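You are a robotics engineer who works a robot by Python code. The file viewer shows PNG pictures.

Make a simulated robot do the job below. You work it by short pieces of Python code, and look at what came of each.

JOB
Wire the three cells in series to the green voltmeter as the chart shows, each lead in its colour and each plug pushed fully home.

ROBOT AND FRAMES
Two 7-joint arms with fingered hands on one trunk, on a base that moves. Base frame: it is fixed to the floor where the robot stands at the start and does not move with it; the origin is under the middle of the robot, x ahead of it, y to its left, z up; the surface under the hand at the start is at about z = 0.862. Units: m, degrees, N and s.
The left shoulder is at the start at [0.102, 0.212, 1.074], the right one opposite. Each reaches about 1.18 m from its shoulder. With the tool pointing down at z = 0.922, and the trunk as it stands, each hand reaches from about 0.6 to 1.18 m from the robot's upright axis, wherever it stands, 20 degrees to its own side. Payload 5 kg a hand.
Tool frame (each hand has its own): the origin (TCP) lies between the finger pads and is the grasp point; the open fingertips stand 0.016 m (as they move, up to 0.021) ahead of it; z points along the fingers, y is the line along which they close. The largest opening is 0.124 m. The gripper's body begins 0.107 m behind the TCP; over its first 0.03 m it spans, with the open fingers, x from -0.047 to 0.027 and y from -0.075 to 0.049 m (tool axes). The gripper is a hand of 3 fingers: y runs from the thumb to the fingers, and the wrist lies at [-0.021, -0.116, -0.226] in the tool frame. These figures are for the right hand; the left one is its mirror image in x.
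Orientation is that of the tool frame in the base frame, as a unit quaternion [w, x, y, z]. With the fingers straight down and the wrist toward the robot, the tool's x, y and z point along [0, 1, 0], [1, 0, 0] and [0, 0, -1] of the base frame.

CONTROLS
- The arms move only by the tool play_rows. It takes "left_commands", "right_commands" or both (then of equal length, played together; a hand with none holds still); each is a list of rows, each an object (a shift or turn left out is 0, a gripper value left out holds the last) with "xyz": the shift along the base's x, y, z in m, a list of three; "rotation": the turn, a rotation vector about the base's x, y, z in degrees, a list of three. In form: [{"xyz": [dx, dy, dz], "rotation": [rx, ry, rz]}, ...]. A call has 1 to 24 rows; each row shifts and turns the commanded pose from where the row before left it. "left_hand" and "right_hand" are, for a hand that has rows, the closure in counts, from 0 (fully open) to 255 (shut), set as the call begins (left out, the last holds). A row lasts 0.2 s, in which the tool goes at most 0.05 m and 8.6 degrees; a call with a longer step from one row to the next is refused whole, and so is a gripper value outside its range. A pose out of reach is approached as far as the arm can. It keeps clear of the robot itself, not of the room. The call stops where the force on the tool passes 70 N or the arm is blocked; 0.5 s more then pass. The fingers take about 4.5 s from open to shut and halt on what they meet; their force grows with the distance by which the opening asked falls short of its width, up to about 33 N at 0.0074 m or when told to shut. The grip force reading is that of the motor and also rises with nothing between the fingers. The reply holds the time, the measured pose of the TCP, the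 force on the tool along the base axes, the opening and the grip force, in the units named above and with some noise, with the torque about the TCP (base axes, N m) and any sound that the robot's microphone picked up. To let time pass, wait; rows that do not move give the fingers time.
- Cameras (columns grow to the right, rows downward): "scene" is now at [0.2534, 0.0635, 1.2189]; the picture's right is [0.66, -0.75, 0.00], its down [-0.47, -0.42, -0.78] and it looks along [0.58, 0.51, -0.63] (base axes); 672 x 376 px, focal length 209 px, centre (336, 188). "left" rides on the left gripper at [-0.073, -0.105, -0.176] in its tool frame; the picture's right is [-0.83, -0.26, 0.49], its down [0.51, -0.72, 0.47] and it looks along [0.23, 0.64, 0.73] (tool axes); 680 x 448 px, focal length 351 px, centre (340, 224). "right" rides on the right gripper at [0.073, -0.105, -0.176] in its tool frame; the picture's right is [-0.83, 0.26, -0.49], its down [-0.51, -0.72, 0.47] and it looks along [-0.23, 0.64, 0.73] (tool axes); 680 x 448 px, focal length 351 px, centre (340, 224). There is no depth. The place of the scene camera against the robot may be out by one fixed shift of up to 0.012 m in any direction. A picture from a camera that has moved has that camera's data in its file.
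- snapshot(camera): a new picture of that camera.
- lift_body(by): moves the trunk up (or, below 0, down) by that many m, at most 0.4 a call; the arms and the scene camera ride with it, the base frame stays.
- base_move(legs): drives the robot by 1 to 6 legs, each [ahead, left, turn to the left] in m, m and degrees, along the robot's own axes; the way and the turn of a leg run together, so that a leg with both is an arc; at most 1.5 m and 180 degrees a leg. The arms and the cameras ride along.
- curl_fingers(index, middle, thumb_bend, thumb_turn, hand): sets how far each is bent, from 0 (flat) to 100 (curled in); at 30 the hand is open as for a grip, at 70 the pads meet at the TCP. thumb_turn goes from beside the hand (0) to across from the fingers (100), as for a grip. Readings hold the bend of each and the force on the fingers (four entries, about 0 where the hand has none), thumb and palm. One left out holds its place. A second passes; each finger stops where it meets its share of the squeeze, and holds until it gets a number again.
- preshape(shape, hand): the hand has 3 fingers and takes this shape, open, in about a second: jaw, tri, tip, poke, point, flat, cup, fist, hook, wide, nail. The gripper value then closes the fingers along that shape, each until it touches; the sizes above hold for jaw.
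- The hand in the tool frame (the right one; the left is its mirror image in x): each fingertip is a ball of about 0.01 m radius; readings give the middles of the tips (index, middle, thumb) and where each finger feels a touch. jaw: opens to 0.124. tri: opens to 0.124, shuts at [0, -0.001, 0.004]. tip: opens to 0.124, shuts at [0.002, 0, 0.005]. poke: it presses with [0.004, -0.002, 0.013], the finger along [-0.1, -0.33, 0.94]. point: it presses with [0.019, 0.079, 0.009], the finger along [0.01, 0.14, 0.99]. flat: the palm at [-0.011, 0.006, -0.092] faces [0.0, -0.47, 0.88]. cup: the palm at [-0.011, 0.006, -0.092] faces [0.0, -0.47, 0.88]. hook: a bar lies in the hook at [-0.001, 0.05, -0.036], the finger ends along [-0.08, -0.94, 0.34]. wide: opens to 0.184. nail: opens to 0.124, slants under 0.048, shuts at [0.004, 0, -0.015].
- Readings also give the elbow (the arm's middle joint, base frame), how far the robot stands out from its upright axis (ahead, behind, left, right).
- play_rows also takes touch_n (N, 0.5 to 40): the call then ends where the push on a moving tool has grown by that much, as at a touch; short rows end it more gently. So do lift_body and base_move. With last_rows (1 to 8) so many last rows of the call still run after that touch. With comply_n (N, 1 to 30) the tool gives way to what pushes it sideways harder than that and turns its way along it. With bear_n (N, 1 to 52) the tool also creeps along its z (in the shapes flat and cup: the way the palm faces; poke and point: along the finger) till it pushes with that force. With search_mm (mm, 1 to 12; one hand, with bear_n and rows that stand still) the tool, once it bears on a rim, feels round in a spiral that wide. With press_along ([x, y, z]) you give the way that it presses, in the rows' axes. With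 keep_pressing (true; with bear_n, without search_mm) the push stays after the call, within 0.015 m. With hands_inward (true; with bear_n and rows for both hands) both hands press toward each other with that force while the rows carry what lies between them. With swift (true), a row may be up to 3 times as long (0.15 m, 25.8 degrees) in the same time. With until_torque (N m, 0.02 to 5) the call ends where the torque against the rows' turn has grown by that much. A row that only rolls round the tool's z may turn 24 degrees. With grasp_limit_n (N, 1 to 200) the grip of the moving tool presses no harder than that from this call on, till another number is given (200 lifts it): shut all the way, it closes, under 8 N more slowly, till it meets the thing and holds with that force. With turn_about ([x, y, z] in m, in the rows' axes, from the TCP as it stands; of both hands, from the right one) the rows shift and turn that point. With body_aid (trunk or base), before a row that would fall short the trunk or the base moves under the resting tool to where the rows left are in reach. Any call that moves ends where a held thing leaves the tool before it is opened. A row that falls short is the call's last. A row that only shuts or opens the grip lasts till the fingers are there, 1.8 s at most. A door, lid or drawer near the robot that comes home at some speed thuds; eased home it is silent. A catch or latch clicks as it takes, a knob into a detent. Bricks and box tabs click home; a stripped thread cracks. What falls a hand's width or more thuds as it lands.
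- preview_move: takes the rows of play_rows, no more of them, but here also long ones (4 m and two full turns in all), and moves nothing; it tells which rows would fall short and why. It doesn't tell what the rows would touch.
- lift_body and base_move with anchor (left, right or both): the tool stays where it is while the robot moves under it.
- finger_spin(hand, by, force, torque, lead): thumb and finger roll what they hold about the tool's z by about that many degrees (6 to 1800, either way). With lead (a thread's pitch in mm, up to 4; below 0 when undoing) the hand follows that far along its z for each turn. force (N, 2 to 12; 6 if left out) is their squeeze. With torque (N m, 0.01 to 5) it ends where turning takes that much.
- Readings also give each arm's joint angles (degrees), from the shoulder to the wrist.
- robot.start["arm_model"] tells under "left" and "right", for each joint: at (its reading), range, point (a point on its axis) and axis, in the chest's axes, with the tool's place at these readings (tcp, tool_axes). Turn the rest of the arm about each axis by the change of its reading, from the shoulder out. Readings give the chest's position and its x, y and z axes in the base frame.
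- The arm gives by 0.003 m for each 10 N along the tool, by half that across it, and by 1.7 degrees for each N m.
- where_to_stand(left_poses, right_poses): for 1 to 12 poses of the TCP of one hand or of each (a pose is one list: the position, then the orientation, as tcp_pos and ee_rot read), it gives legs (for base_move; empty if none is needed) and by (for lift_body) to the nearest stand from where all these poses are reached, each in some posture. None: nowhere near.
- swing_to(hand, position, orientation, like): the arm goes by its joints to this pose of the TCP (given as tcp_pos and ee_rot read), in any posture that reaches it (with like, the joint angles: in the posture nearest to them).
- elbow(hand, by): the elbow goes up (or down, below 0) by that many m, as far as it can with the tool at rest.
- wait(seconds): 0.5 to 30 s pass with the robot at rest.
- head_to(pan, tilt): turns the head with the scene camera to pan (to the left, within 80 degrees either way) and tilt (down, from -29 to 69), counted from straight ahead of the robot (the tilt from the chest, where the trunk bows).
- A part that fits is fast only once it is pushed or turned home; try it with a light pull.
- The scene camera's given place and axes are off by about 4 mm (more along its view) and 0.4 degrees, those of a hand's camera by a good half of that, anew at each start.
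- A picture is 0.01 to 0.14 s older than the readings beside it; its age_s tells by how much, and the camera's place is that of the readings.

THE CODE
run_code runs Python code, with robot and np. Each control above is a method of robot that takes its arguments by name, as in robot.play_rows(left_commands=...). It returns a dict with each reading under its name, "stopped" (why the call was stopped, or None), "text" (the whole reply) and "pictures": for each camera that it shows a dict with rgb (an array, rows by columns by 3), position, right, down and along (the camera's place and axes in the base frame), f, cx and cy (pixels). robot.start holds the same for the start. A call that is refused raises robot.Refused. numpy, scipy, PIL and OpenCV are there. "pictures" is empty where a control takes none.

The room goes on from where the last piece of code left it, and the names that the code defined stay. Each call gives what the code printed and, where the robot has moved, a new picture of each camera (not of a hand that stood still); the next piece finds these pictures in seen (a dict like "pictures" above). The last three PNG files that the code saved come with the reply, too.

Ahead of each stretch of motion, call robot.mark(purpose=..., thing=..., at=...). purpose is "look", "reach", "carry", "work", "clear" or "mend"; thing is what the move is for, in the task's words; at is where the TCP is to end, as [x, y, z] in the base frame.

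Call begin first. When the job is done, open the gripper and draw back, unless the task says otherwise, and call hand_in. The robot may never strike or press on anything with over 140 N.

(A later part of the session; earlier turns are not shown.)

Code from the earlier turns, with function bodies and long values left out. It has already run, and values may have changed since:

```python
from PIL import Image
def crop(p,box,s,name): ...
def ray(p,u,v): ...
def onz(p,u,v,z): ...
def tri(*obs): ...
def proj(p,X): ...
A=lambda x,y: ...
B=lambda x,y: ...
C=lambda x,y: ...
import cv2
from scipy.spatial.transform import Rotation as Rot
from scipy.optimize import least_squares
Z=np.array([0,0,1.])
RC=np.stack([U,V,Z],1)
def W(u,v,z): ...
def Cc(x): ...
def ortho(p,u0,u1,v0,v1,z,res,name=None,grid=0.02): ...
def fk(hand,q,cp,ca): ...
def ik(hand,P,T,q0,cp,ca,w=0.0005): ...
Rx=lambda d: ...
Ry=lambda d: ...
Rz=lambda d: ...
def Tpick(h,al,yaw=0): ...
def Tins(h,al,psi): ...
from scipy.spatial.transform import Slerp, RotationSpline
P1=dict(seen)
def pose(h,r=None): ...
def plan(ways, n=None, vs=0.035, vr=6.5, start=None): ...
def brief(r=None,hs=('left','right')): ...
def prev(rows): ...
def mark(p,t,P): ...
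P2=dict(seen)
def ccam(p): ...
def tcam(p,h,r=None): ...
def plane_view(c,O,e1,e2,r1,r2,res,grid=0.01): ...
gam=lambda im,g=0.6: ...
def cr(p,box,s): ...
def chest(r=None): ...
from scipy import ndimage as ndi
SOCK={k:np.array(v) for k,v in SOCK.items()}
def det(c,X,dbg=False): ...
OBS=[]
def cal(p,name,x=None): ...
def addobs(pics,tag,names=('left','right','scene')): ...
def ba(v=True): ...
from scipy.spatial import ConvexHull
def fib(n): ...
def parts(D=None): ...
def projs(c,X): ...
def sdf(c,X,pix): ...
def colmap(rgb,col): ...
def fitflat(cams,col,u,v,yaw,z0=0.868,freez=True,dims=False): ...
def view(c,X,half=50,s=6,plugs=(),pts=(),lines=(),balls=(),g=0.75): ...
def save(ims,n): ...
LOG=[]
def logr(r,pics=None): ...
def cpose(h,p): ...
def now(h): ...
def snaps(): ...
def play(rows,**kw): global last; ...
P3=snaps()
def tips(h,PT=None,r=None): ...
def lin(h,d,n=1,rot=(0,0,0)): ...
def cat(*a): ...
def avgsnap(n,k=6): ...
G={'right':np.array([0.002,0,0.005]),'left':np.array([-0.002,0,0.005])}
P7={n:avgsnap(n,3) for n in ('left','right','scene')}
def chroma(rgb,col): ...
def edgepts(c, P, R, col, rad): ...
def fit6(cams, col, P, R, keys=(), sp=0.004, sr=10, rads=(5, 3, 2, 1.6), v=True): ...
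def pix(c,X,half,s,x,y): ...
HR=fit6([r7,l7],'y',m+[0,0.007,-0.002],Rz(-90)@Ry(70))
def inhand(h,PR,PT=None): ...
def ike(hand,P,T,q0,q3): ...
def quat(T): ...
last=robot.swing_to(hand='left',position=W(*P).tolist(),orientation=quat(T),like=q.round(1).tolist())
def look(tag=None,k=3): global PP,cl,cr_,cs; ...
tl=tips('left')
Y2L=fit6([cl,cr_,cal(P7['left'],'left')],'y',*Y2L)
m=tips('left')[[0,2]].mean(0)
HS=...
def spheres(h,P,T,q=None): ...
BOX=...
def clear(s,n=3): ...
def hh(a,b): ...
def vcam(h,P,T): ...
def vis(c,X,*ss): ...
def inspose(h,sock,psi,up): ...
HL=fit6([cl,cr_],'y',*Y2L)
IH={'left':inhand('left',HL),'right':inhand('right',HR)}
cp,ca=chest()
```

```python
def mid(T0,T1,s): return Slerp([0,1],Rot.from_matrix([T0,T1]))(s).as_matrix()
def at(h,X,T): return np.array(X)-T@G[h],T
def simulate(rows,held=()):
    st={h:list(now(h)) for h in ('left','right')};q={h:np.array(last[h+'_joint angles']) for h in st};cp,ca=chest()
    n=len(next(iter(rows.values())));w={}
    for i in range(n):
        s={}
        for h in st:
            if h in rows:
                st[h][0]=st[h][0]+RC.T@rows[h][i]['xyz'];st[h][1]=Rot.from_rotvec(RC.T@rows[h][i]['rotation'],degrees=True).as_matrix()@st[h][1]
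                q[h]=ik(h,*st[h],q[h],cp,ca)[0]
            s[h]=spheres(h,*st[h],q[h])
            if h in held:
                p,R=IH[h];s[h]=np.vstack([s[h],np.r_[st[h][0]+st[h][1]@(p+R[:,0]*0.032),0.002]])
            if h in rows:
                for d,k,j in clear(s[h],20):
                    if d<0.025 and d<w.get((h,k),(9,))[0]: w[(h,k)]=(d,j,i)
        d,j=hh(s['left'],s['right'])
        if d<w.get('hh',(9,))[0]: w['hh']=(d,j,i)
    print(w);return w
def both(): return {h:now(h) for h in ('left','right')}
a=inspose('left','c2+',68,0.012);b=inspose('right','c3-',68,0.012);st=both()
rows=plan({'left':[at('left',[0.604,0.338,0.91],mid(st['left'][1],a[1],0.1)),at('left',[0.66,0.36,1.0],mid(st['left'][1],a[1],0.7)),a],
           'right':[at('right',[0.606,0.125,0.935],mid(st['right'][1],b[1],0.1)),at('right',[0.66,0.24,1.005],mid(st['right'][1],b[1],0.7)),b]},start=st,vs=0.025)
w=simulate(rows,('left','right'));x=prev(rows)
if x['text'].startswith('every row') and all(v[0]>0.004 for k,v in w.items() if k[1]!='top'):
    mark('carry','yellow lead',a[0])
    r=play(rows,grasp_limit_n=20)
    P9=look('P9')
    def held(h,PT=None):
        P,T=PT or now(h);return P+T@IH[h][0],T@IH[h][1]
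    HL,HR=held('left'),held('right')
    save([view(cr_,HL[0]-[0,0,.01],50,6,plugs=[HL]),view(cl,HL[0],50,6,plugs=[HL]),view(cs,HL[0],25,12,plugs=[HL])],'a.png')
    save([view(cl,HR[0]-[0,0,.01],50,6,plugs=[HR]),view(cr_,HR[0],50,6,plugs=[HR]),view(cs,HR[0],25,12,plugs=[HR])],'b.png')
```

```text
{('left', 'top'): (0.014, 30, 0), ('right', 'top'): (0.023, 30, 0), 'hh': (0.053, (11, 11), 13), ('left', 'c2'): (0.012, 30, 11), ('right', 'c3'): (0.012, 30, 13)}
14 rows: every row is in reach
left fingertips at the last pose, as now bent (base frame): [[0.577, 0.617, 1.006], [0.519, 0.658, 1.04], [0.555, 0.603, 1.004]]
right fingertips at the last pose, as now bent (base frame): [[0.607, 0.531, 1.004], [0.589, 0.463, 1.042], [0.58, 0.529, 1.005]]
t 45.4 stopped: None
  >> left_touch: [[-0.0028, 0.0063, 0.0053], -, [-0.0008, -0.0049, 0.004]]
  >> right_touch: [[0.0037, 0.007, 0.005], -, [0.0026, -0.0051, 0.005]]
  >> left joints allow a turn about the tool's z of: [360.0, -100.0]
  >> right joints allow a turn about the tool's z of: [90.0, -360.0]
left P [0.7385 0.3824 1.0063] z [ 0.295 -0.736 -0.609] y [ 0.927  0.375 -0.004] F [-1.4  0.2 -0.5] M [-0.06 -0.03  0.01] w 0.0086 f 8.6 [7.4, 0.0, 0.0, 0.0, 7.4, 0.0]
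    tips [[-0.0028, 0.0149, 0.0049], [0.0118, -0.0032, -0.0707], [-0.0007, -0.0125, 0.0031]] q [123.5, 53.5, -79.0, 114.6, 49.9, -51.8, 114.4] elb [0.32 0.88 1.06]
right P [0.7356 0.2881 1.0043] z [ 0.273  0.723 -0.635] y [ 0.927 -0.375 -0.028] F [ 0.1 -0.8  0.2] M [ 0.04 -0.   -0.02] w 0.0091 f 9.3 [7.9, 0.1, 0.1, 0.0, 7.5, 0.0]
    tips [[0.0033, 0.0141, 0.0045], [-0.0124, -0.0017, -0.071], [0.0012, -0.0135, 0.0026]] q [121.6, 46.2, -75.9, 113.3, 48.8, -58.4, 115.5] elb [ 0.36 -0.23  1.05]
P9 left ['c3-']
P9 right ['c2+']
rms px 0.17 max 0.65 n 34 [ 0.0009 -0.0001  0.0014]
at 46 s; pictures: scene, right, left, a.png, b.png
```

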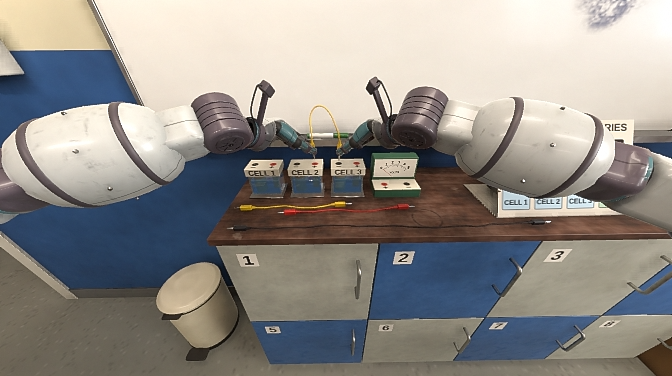

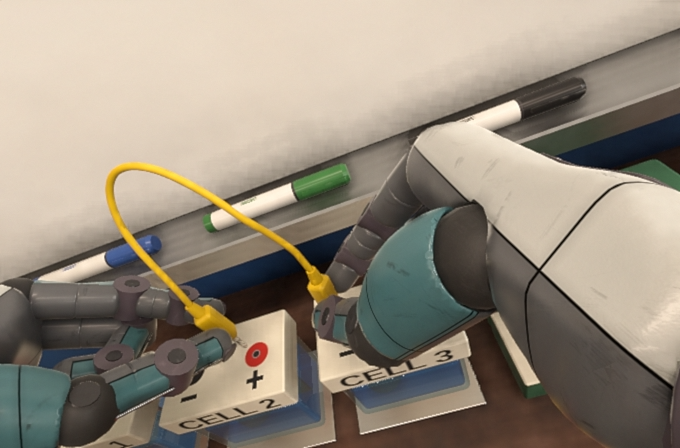

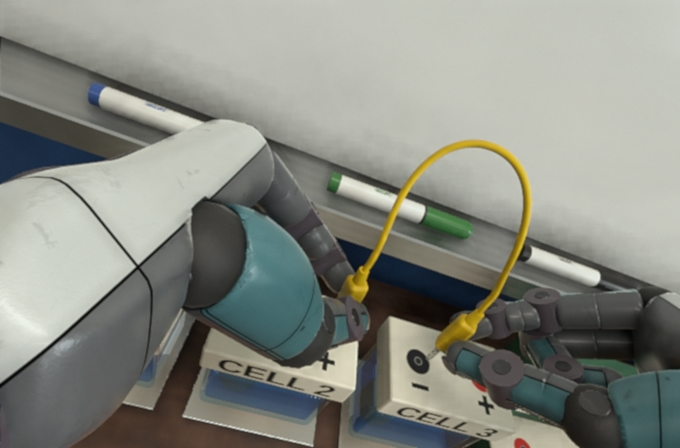

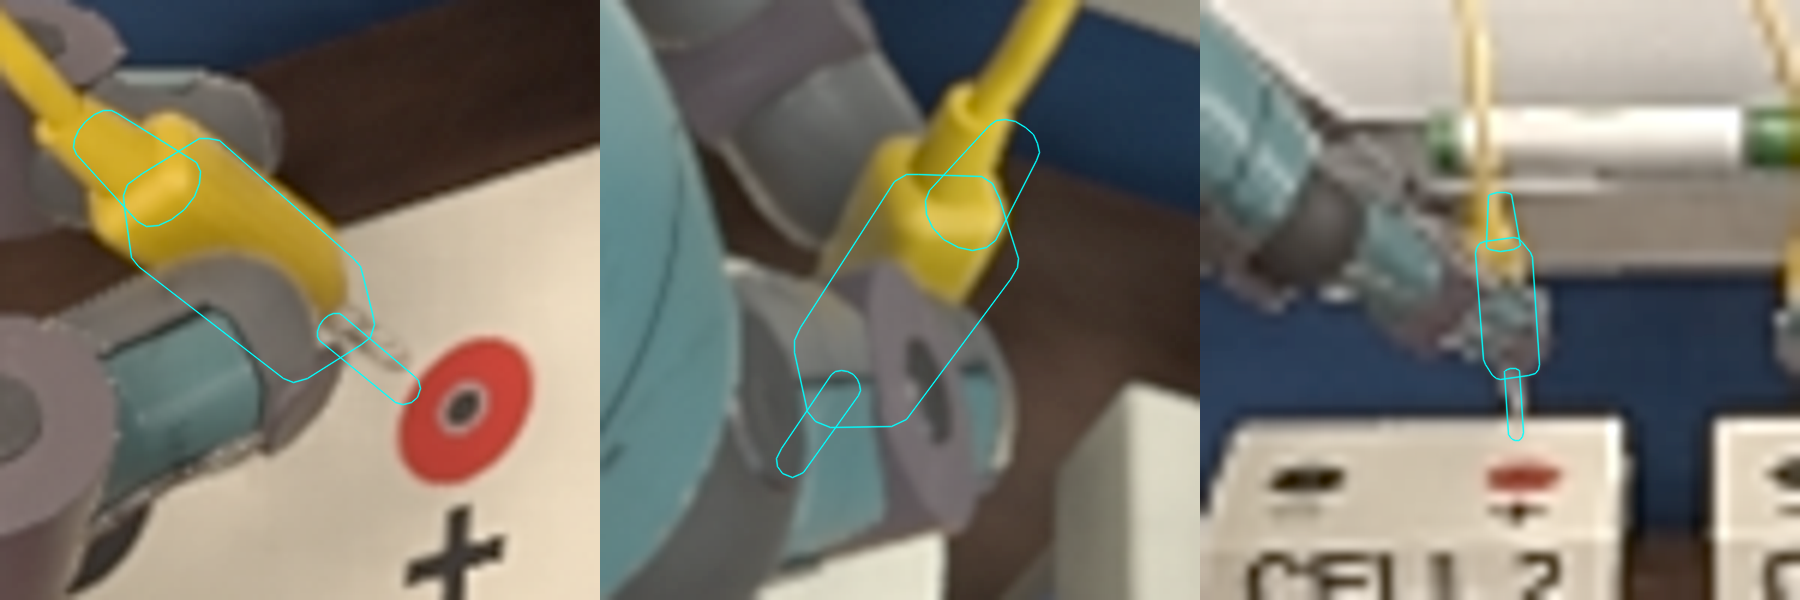

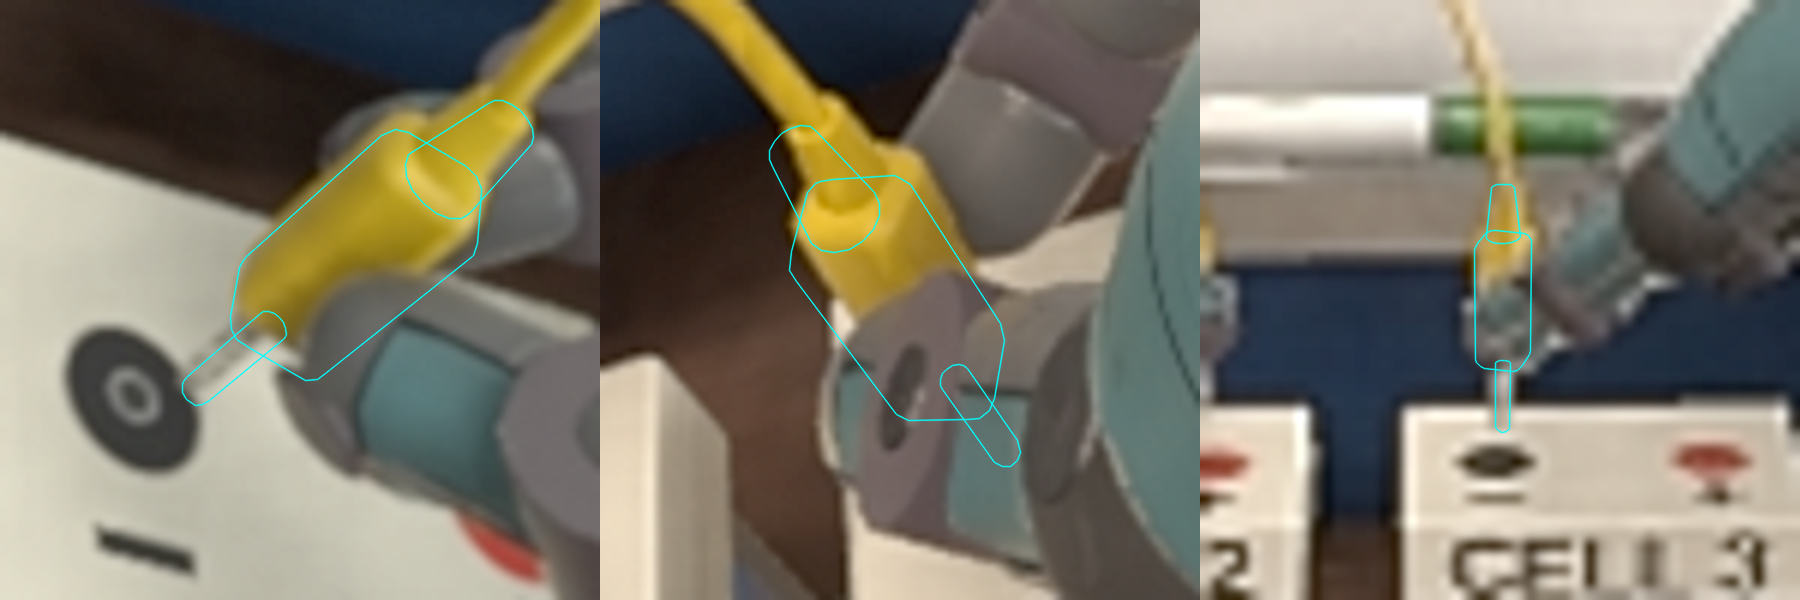

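```python
OBS[:]=[o for o in OBS if o[0]!='P9' or True];ba()
cl,cr_,cs=[cal(PP[n],n) for n in ('left','right','scene')]
XT,XB=0.0324,-0.028
kL=[(cr_,XT,*pix(cr_,HL[0]-[0,0,.01],50,6,397,357)),(cr_,XB,*pix(cr_,HL[0]-[0,0,.01],50,6,62,118)),(cl,XB,*pix(cl,HL[0],50,6,375,108))]
kR=[(cl,XT,*pix(cl,HR[0]-[0,0,.01],50,6,200,375)),(cl,XB,*pix(cl,HR[0]-[0,0,.01],50,6,500,110)),(cr_,XB,*pix(cr_,HR[0],50,6,220,122))]
HL=fit6([cl,cr_],'y',*HL,keys=kL,rads=(3,2,1.6));HR=fit6([cl,cr_],'y',*HR,keys=kR,rads=(3,2,1.6))
def show(h,H,name,sock=None):
    o,w=(cr_,cl) if h=='left' else (cl,cr_)
    ln=[] if sock is None else [[SOCK[sock],SOCK[sock]+[0,0,0.07]]]
    save([view(o,H[0]+H[1][:,0]*0.006,45,8,plugs=[H],lines=ln),view(w,H[0]-H[1][:,0]*0.01,30,12,plugs=[H],lines=ln)[:,100:620],view(cs,H[0]+H[1][:,0]*0.01,20,18,plugs=[H],lines=ln)[:,160:560]],name)
show('left',HL,'a.png','c2+');show('right',HR,'b.png','c3-')
save([view(cr_,HL[0]+HL[1][:,0]*0.03,20,18,g=1.3),view(cl,HR[0]+HR[1][:,0]*0.03,20,18,g=1.3)],'c.png')
```

```text
left [-2.9 -1.1  2.3] [-0.25 -0.1  -0.04] [0.9 1.1 0.8]
right [ 0.9 -2.   1.1] [-0.16 -0.03  0.05] [0.5 0.7 0.7]
scene [-3.7  5.2 -6.9] [-0.13 -0.2   0.28] [3.9 4.  1.8]
c1- [0.7436 0.5535 0.9568] [0.8 0.5 0.3]
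c1+ [0.7442 0.4992 0.9568] [0.6 0.4 0.4]
c2- [0.7447 0.4283 0.9568] [0.6 0.4 0.4]
c2+ [0.7453 0.3745 0.9568] [0.6 0.4 0.3]
c3- [0.7457 0.3033 0.9568] [0.6 0.4 0.3]
c3+ [0.7464 0.2494 0.9567] [0.6 0.4 0.3]
v+ [0.7324 0.1615 0.8908] [0.6 0.3 0.3]
v- [0.7332 0.0915 0.8908] [0.7 0.3 0.3]
rms px 0.17 max 0.65 n 34 [ 0.0009 -0.0001  0.0014]
plug [0.745  0.3773 1.0042] axis [ 0.02  -0.065 -0.998] side [-0.918 -0.395  0.007] tip [0.7457 0.3751 0.9703] sd [0.12 0.1  0.15 0.17 0.18 1.25] [67, 91]
plug [0.7447 0.3005 1.    ] axis [-0.013  0.002 -1.   ] side [ 0.899 -0.438 -0.012] tip [0.7443 0.3006 0.966 ] sd [0.12 0.11 0.16 0.16 0.18 1.09] [108, 73]
at 46 s; pictures: a.png, b.png, c.png
```

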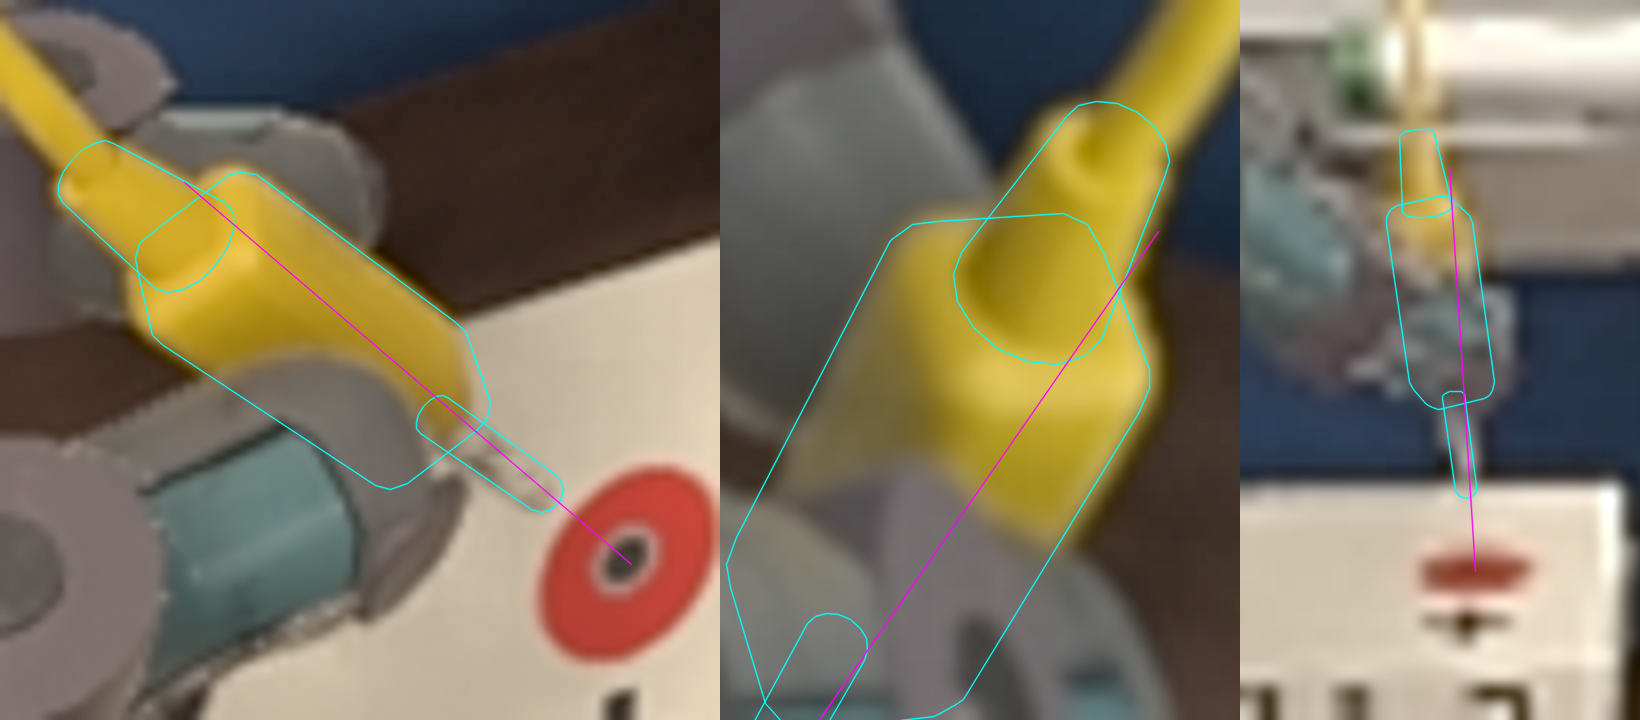

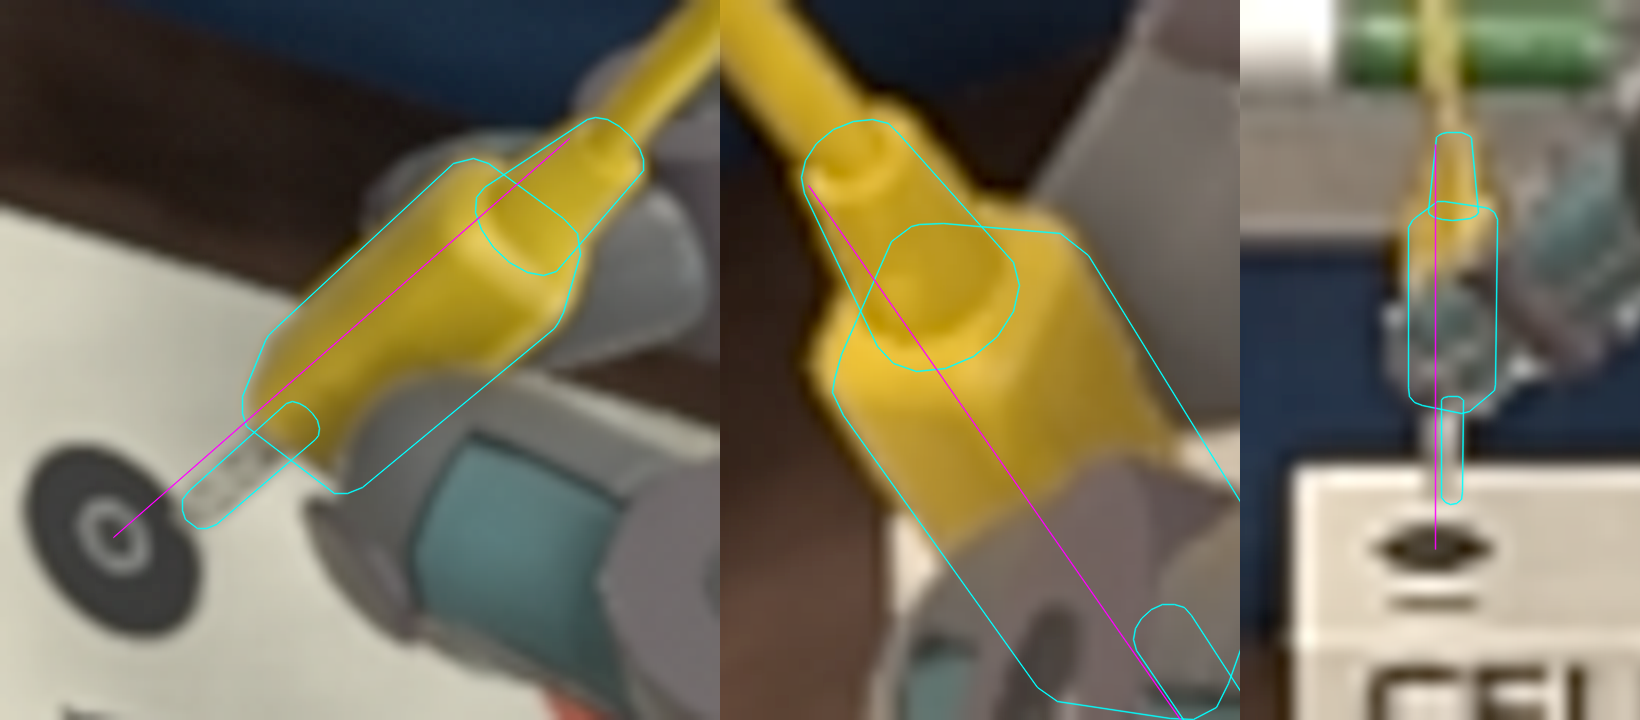

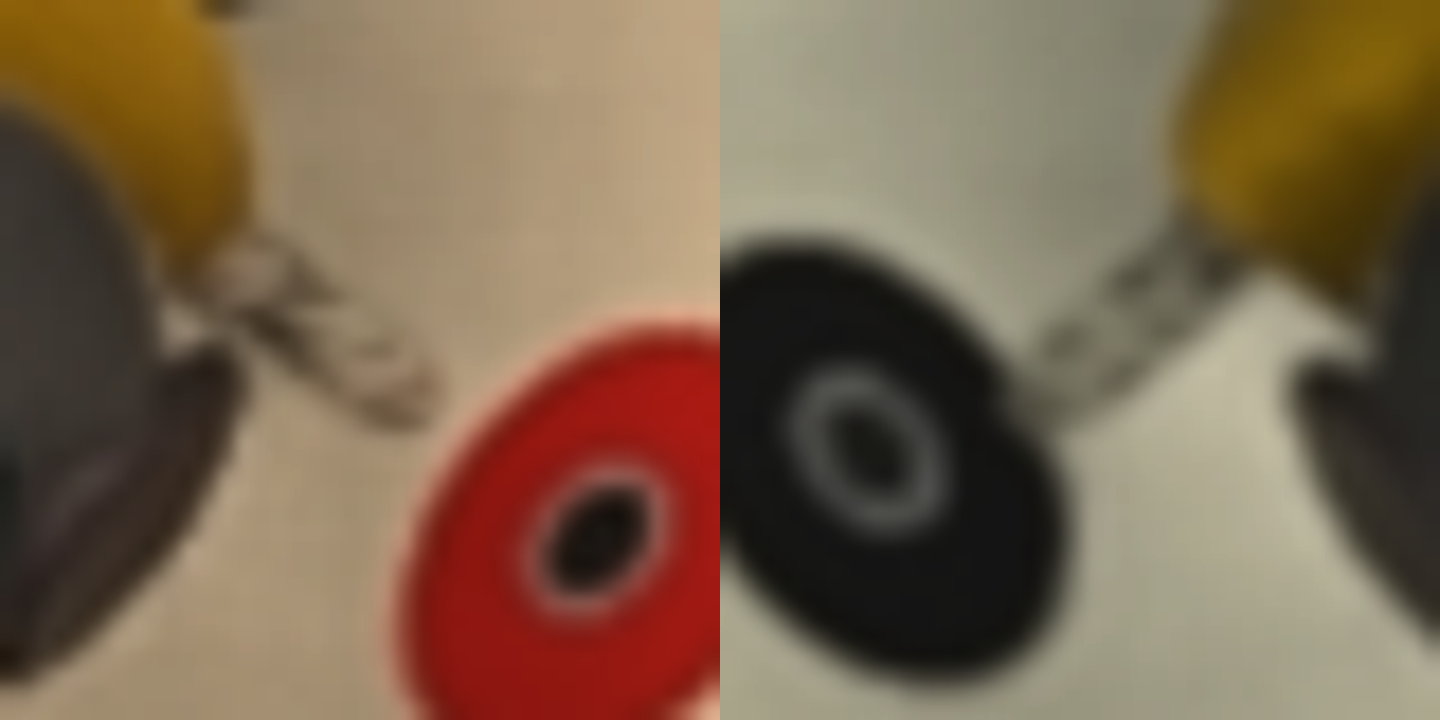

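```python
# fixed model of the row of sockets
ew=np.array([-0.0092,1,0]);ew/=np.linalg.norm(ew);eu=np.array([ew[1],-ew[0],0])
O=np.array([0.7440,0.4005,0.9565])
for i,n in enumerate(('c1','c2','c3')):
    SOCK[n+'-']=O+ew*((1-i)*0.125+0.027);SOCK[n+'+']=O+ew*((1-i)*0.125-0.027)
SOCK['v+']=SOCK['c3+']+[-0.0141,-0.0878,-0.0657];SOCK['v-']=SOCK['v+']-ew*0.07
def model_edges(skip=()):
    E=[]  # point, normal (towards the dark side)
    def seg(a,b,n,st=0.0012):
        k=max(int(np.linalg.norm(b-a)/st),1)
        for t in (np.arange(k)+.5)/k: E.append((a+(b-a)*t,n))
    for k,X in SOCK.items():
        if k not in skip:
            for t in np.arange(40)*np.pi/20:
                d=eu*np.cos(t)+ew*np.sin(t);E.append((X+d*0.0092,-d))
        c=X-eu*(0.0193 if k[0]=='c' else SGM)
        for s in(-1,1):
            if k[-1]=='-': seg(c+s*eu*.0013-ew*.005,c+s*eu*.0013+ew*.005,-s*eu);E.extend([(c+s*ew*.0064,-s*ew)]*3)
            else:
                for t in(-1,1):
                    seg(c+s*eu*.0013+t*ew*.003,c+s*eu*.0013+t*ew*.0056,-s*eu,.0008);seg(c+s*ew*.0013+t*eu*.003,c+s*ew*.0013+t*eu*.0056,-s*ew,.0008)
    for n in('c1','c2','c3'):
        c=(SOCK[n+'-']+SOCK[n+'+'])/2-[0,0,0.0003]
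        seg(c+eu*.0322-ew*.046,c+eu*.0322+ew*.046,eu,.005)
        for s in(-1,1): seg(c+s*ew*.0501-eu*.028,c+s*ew*.0501+eu*.028,s*ew,.005)
    return np.array([e[0] for e in E]),np.array([e[1] for e in E])
def shifted(c,x):
    c=dict(c);c['position']=c['position']+x[:3]*1e-3;R=Rot.from_rotvec(x[3:]*1e-3).as_matrix()
    for k in('right','down','along'): c[k]=R@c[k]
    return c
def reg(c,v=True,sp=1.5,sr=2.0):
    X,N=model_edges();g=c['rgb'][...,1].astype(float);x=np.zeros(6);H,Wd=g.shape
    k=(X-c['position'])@c['along']>0.05;X,N=X[k],N[k]
    for rad in((4,2.5,1.6) if c['f']>300 else (1.6,1.2)):
        cc=shifted(c,x);p=projs(cc,X);t=projs(cc,X+np.cross(Z,N)*1e-4)-p;t/=np.linalg.norm(t,axis=1)[:,None];n=np.stack([t[:,1],-t[:,0]],1)
        n*=np.sign(((projs(cc,X+N*1e-4)-p)*n).sum(1))[:,None]
        ks=np.arange(-rad,rad+.01,0.1);pp=p[:,None]+ks[None,:,None]*n[:,None]
        val=ndi.map_coordinates(g,[pp[...,1]-.5,pp[...,0]-.5],order=3,mode='nearest');gr=-np.gradient(val,axis=1)/0.1;j=gr.argmax(1);ar=np.arange(len(j))
        ok=(gr.max(1)>22)&(j>0)&(j<len(ks)-1)&(p[:,0]>5)&(p[:,0]<Wd-5)&(p[:,1]>5)&(p[:,1]<H-5)&(val.max(1)>120)
        e=pp[ar,j][ok];nn=n[ok]
        def f(y):
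            d=((projs(shifted(c,y),X[ok])-e)*nn).sum(1);s_=max(rad/5,0.35)
            return np.r_[np.sign(d)*np.sqrt(np.log1p((d/s_)**2)),y[:3]/sp,y[3:]/sr]
        s=least_squares(lambda y:f(y-1),x+1);x=s.x-1
    d=((projs(shifted(c,x),X[ok])-e)*nn).sum(1)
    if v: print('reg',x.round(1),'n',ok.sum(),'inl',(abs(d)<0.5).sum(),'mad',np.median(abs(d)).round(2) if len(d) else None)
    return shifted(c,x)
SGM=0.0193
a=plane_view(cal(P2['right'],'right'),SOCK['v+'],-ew,-eu,(-0.045,0.115),(-0.04,0.045),0.00015);Image.fromarray(a).save('c.png')
for nm,Pn in(('P1',P1),('P2',P2),('P3',P3),('P7',P7),('P9',P9)):
    for n in('left','right','scene'):
        print(nm,n,end=' ');reg(cal(Pn[n],n))
cl,cr_,cs=[reg(cal(PP[n],n),False) for n in ('left','right','scene')]
kL=[(c,)+k[1:] for c,k in zip((cr_,cr_,cl),kL)];kR=[(c,)+k[1:] for c,k in zip((cl,cl,cr_),kR)]
HL=fit6([cl,cr_],'y',*HL,keys=kL,rads=(3,2,1.6));HR=fit6([cl,cr_],'y',*HR,keys=kR,rads=(3,2,1.6))
show('left',HL,'a.png','c2+');show('right',HR,'b.png','c3-');print(SOCK['c2+'],SOCK['c3-'])
```

```text
P1 left reg [-0.9 -0.6 -0.1 -0.3  0.3 -0.9] n 76 inl 69 mad 0.19
P1 right reg [-0.4 -0.   0.  -0.9  2.  -1.6] n 408 inl 407 mad 0.1
P1 scene reg [-0.7 -1.2  0.1 -0.1  0.6  0.6] n 608 inl 572 mad 0.12
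P2 left reg [-2.3 -0.8 -0.   0.6 -1.2  0.5] n 448 inl 394 mad 0.19
P2 right reg [-0.4 -0.7 -1.9 -2.6 -1.9  0.8] n 172 inl 158 mad 0.11
P2 scene reg [-0.8 -0.5  0.1 -0.3  1.  -0.9] n 531 inl 482 mad 0.17
P3 left reg [-2.8  0.3 -0.5  1.2 -0.5  0.8] n 448 inl 403 mad 0.19
P3 right reg [-1.3 -0.7 -0.3 -0.4 -1.  -0.8] n 126 inl 126 mad 0.1
P3 scene reg [-0.3 -0.5  0.1  0.4  1.2 -0.9] n 432 inl 391 mad 0.13
P7 left reg [-2.7  0.3 -0.3  1.   0.   0.7] n 450 inl 408 mad 0.19
P7 right reg [ 0.6 -0.6 -0.3 -1.   0.8  2.9] n 405 inl 392 mad 0.11
P7 scene reg [-0.9 -0.4  0.2 -0.5  1.  -0.7] n 544 inl 487 mad 0.17
P9 left reg [-2.2 -0.6  0.4  0.1 -2.   2. ] n 165 inl 157 mad 0.2
P9 right reg [-0.6 -0.8 -1.2  0.5  1.5 -0.1] n 150 inl 115 mad 0.27
P9 scene reg [-0.9 -1.2  0.4  0.2  1.   0.4] n 612 inl 552 mad 0.12
plug [0.7441 0.3765 1.0033] axis [ 0.014 -0.066 -0.998] side [-0.918 -0.397  0.013] tip [0.7445 0.3743 0.9694] sd [0.12 0.1  0.15 0.17 0.18 1.25] [66, 93]
plug [0.7437 0.2996 0.9997] axis [-0.007  0.002 -1.   ] side [ 0.901 -0.434 -0.007] tip [0.7435 0.2996 0.9657] sd [0.13 0.11 0.16 0.16 0.18 1.12] [106, 69]
[0.7442 0.3735 0.9565] [0.7449 0.3025 0.9565]
at 46 s; pictures: c.png, a.png, b.png
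```

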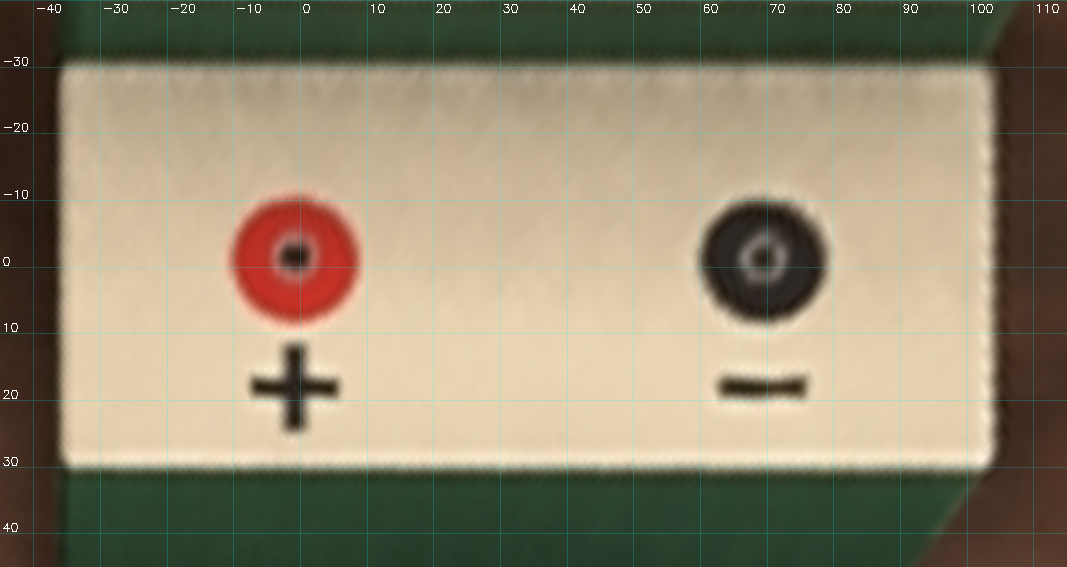

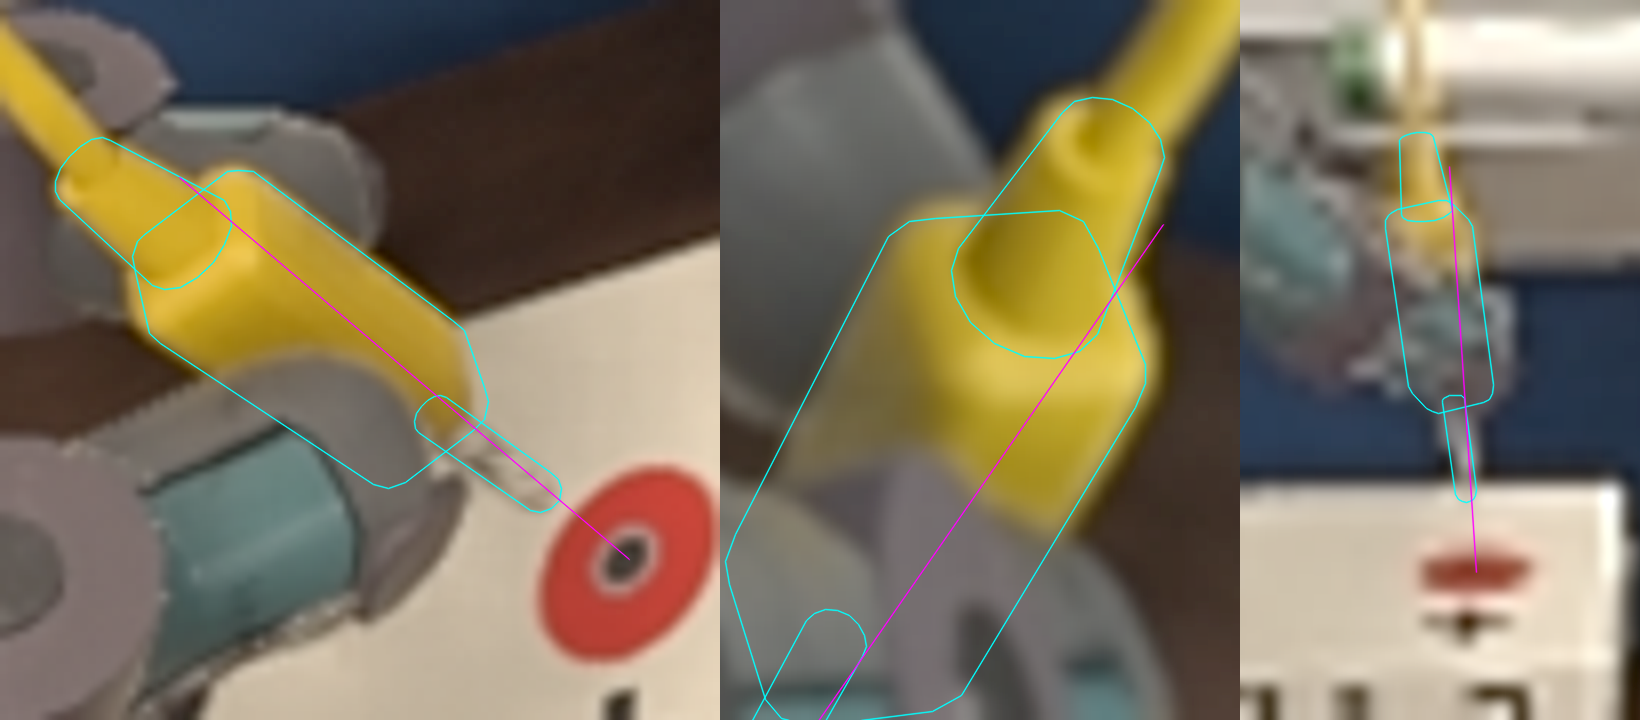

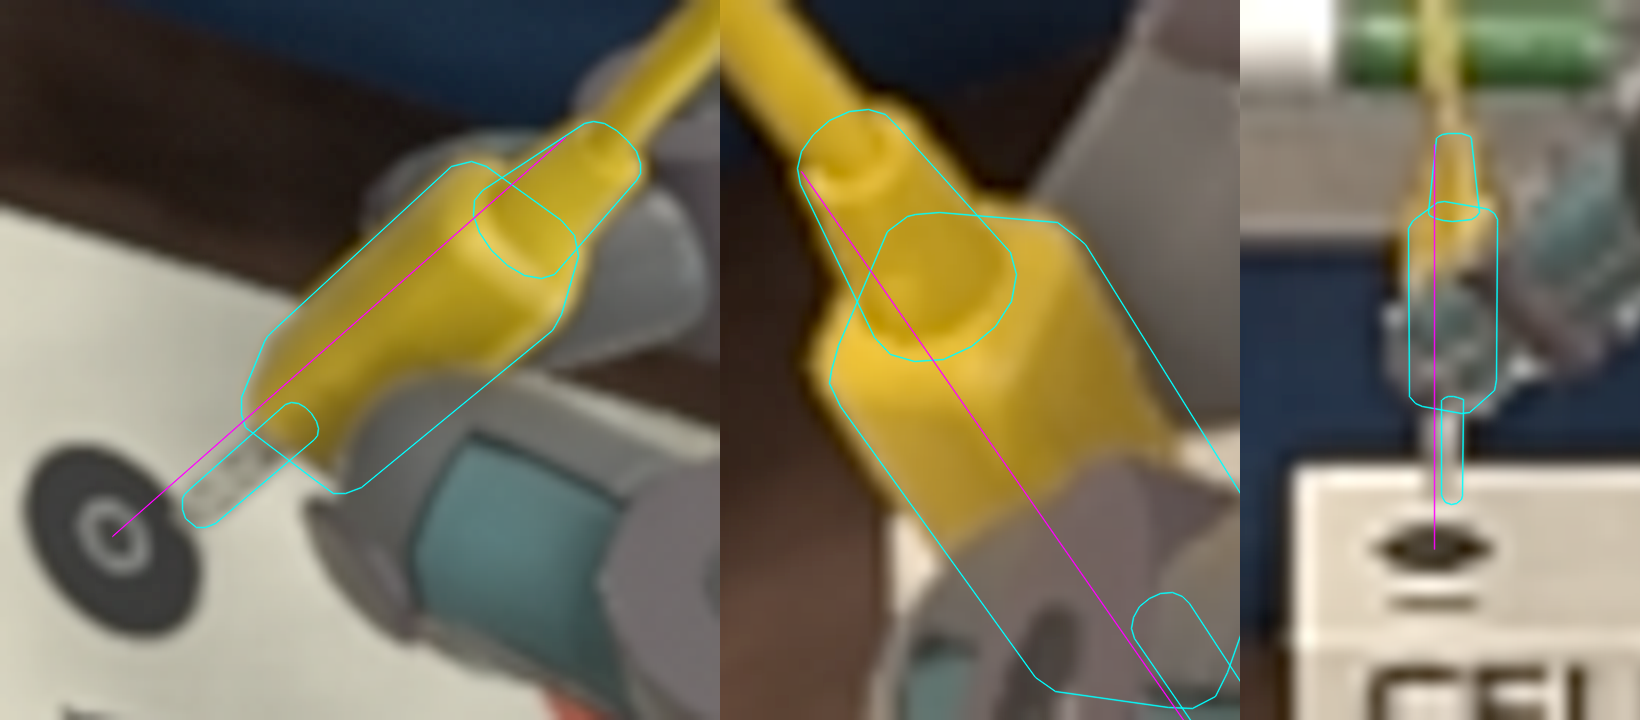

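```python
OBS[:]=[o for o in OBS if o[0]!='P9']
old=PP;P9=look('P9')
for n in PP: print(n,np.array(PP[n]['position'])-old[n]['position'],np.abs(PP[n]['rgb'].astype(int)-old[n]['rgb']).mean())
def setsock():
    for i,n in enumerate(('c1','c2','c3')):
        SOCK[n+'-']=O+ew*((1-i)*0.125+0.027);SOCK[n+'+']=O+ew*((1-i)*0.125-0.027)
    SOCK['v+']=SOCK['c3+']+[-0.0141,-0.0878,-0.0657];SOCK['v-']=SOCK['v+']-ew*0.07
ba();O=(SOCK['c2-']+SOCK['c2+'])/2;setsock()
cl,cr_,cs=[reg(cal(PP[n],n)) for n in ('left','right','scene')]
def drawmodel(c,X,half,s):
    im=view(c,X,half,s);uv=projs(c,np.array(X));x0,y0=int(uv[0])-half,int(uv[1])-half
    for p in (projs(c,model_edges()[0])-[x0,y0])*s-.5: cv2.circle(im,(int(round(p[0])),int(round(p[1]))),1,(0,255,0),-1)
    return im
save([drawmodel(cr_,O,70,6),drawmodel(cl,SOCK['c3-']-[0,0.01,0],70,6)],'c.png')
```

```text
P9 left ['c3-']
P9 right ['c2+']
rms px 0.17 max 0.65 n 34 [ 0.0009 -0.0001  0.0014]
left [0. 0. 0.] 3.2578573616946778
right [0. 0. 0.] 1.156626400560224
scene [0. 0. 0.] 0.5084826705504897
left [-2.9 -1.1  2.4] [-0.25 -0.1  -0.04] [0.9 1.1 0.8]
right [ 0.9 -2.   1.1] [-0.16 -0.02  0.05] [0.5 0.7 0.7]
scene [-3.7  5.2 -6.9] [-0.13 -0.2   0.28] [3.9 4.  1.8]
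c1- [0.7436 0.5535 0.9568] [0.8 0.5 0.3]
c1+ [0.7442 0.4992 0.9568] [0.6 0.4 0.4]
c2- [0.7447 0.4283 0.9568] [0.6 0.4 0.4]
c2+ [0.7453 0.3745 0.9568] [0.6 0.4 0.3]
c3- [0.7457 0.3033 0.9567] [0.6 0.4 0.3]
c3+ [0.7464 0.2494 0.9567] [0.6 0.4 0.3]
v+ [0.7324 0.1615 0.8908] [0.6 0.3 0.3]
v- [0.7332 0.0915 0.8908] [0.7 0.3 0.3]
rms px 0.17 max 0.65 n 34 [ 0.0009 -0.0001  0.0014]
reg [-1.2  0.3  0.7  0.2 -2.1  2. ] n 164 inl 156 mad 0.2
reg [ 0.3  0.1 -0.9  0.7  1.1 -0.1] n 150 inl 113 mad 0.28
reg [-0.1 -0.6  0.5  0.4  0.6  0.8] n 613 inl 552 mad 0.11
at 46 s; pictures: c.png
```

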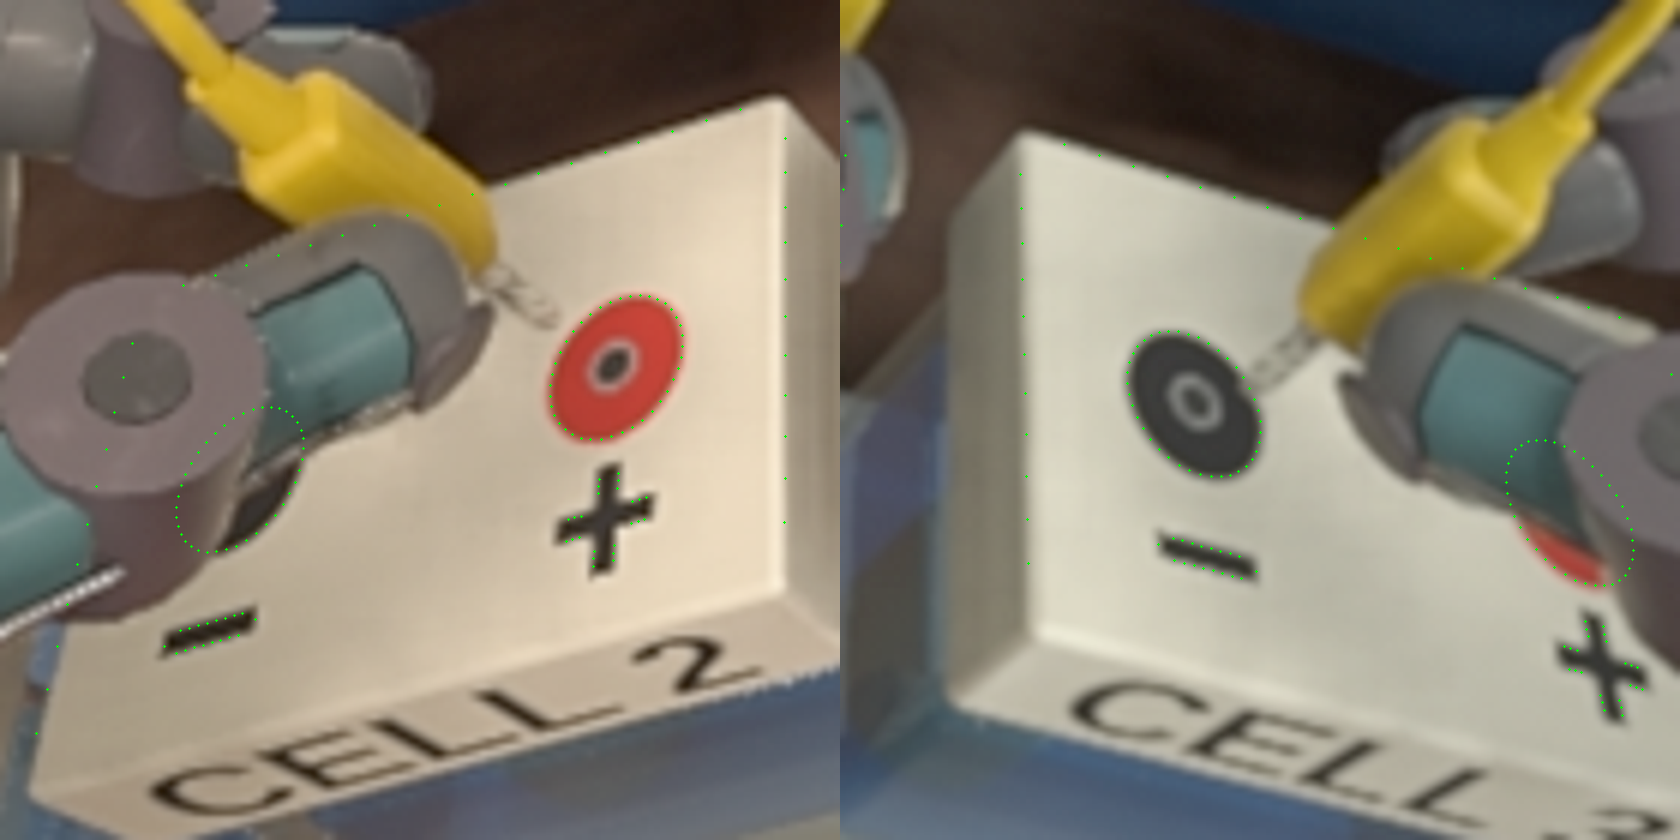

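```python
def outline(c,P,R,pr):
    b,bo=pr[0]@R.T+P,pr[1]@R.T+P;out=[]
    for X,Ot,M in((b,bo,pr[0]),(bo,b,pr[1])):
        Q=projs(c,X);iv=ConvexHull(Q).vertices;iv=np.r_[iv,iv[0]];H=Q[iv];d=np.r_[0,np.cumsum(np.linalg.norm(np.diff(H,axis=0),axis=1))]
        s=np.arange(0,d[-1],1.0);i=np.minimum(np.searchsorted(d,s,'right')-1,len(H)-2);w=((s-d[i])/(d[i+1]-d[i]))[:,None]
        p=H[i]*(1-w)+H[i+1]*w;m=M[iv[i]]*(1-w)+M[iv[i+1]]*w;t=(H[i+1]-H[i])/(d[i+1]-d[i])[:,None];n=np.stack([t[:,1],-t[:,0]],1)
        k=(sdf(c,Ot,p)>1.0)&(m[:,0]>-0.0275);out.append((p[k],n[k],m[k]))
    return [np.vstack(a) for a in zip(*out)]
def fit6(cams,col,P,R,keys=(),rolls=(0,),rads=(5,4,3,3,2,2,1.6,1.6),sp=0.005,sr=15,v=True,occ=None):
    pr=parts();best=None;ims=[ndi.gaussian_filter(chroma(c['rgb'],col),0.5) for c in cams]
    for roll in rolls:
        P0,R0=np.array(P,float),R@Rx(roll);Pc,Rc=P0.copy(),R0.copy()
        for rad in ((0,0) if keys else ())+tuple(rads):
            A=[];b=[];score=0;cnt=[]
            def jac(c,X):
                p=projs(c,X);J=np.zeros(p.shape+(6,))
                for k in range(3):
                    e=np.eye(3)[k];J[...,k]=(projs(c,X+e*1e-5)-p)/1e-5;J[...,3+k]=(projs(c,X+np.cross(e,X-Pc)*1e-4)-p)/1e-4
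                return p,J
            for c,im in zip(cams,ims):
                if not rad: break
                p,n,m=outline(c,Pc,Rc,pr);ks=np.arange(-rad-.4,rad+.41,0.1);pp=p[:,None]+ks[None,:,None]*n[:,None]
                val=ndi.map_coordinates(im,[pp[...,1]-.5,pp[...,0]-.5],order=3,mode='nearest',prefilter=False);gr=-np.gradient(val,axis=1)/0.1;j=gr.argmax(1)
                ok=(gr.max(1)>(3 if col=='k' else 10))&(j>1)&(j<len(ks)-2)
                X=m@Rc.T+Pc
                if occ is not None:
                    o=c['position'];D=X-o;L=np.linalg.norm(D,axis=1);D=D/L[:,None]
                    for s in occ:
                        t=(s[:3]-o)@D.T;ok&=~((np.linalg.norm(o+t[:,None]*D-s[:3],axis=1)<s[3])&(t<L))
                d=ks[j][ok];_,J=jac(c,X[ok]);s_=max(rad/3,0.5);w=1/np.sqrt(1+(d/s_)**2)**2*0.8
                A.append(np.einsum('ij,ijk->ik',n[ok],J)*w[:,None]);b.append(d*w);score+=np.exp(-(d/0.6)**2).sum();cnt.append((int((abs(d)<.6).sum()),len(p)))
            for key in keys:
                c,mx,u,v_=key[:4];sg=np.array(key[4] if len(key)>4 else (0.5,0.5));p,J=jac(c,Pc+Rc[:,0]*mx);A.append(J/sg[:,None]);b.append((np.array([u,v_])-p)/sg)
            Wp=np.diag([1/sp]*3+[1/np.radians(sr)]*3);A.append(Wp);b.append(Wp@np.r_[P0-Pc,Rot.from_matrix(R0@Rc.T).as_rotvec()])
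            x=np.linalg.lstsq(np.vstack(A),np.concatenate(b),rcond=None)[0];Pc=Pc+x[:3];Rc=Rot.from_rotvec(x[3:]).as_matrix()@Rc
        if best is None or score>best[0]: best=(score,Pc,Rc,cnt)
    score,P,R,cnt=best
    if v: print('plug',P,'axis',R[:,0].round(3),'side',R[:,1].round(2),'tip',P+R[:,0]*0.034,round(score),cnt,[(np.array(k[2:4])-projs(k[0],P+R[:,0]*k[1])).round(1).tolist() for k in keys])
    return P,R
kL=[(c,)+k[1:] for c,k in zip((cr_,cr_,cl),kL)];kR=[(c,)+k[1:] for c,k in zip((cl,cl,cr_),kR)]
HL=fit6([cl,cr_],'y',*HL,keys=kL,rolls=(-20,0,20));HR=fit6([cl,cr_],'y',*HR,keys=kR,rolls=(-20,0,20))
show('left',HL,'a.png','c2+');show('right',HR,'b.png','c3-');print(SOCK['c2+'],SOCK['c3-'])
```

```text
plug [0.7455 0.378  1.0027] axis [ 0.017 -0.055 -0.998] side [-1.    0.09 -0.02] tip [0.7461 0.3761 0.9688] 72 [(27, 121), (67, 130)] [[-0.1, -0.2], [0.1, 0.1], [-0.3, -0.2]]
plug [0.7454 0.2998 0.9987] axis [-0.003 -0.007 -1.   ] side [ 0.43 -0.9   0.  ] tip [0.7453 0.2995 0.9647] 63 [(49, 124), (21, 119)] [[-0.0, -0.1], [-0.2, -0.2], [0.1, 0.1]]
[0.7453 0.3744 0.9568] [0.7459 0.3034 0.9568]
at 46 s; pictures: a.png, b.png
```

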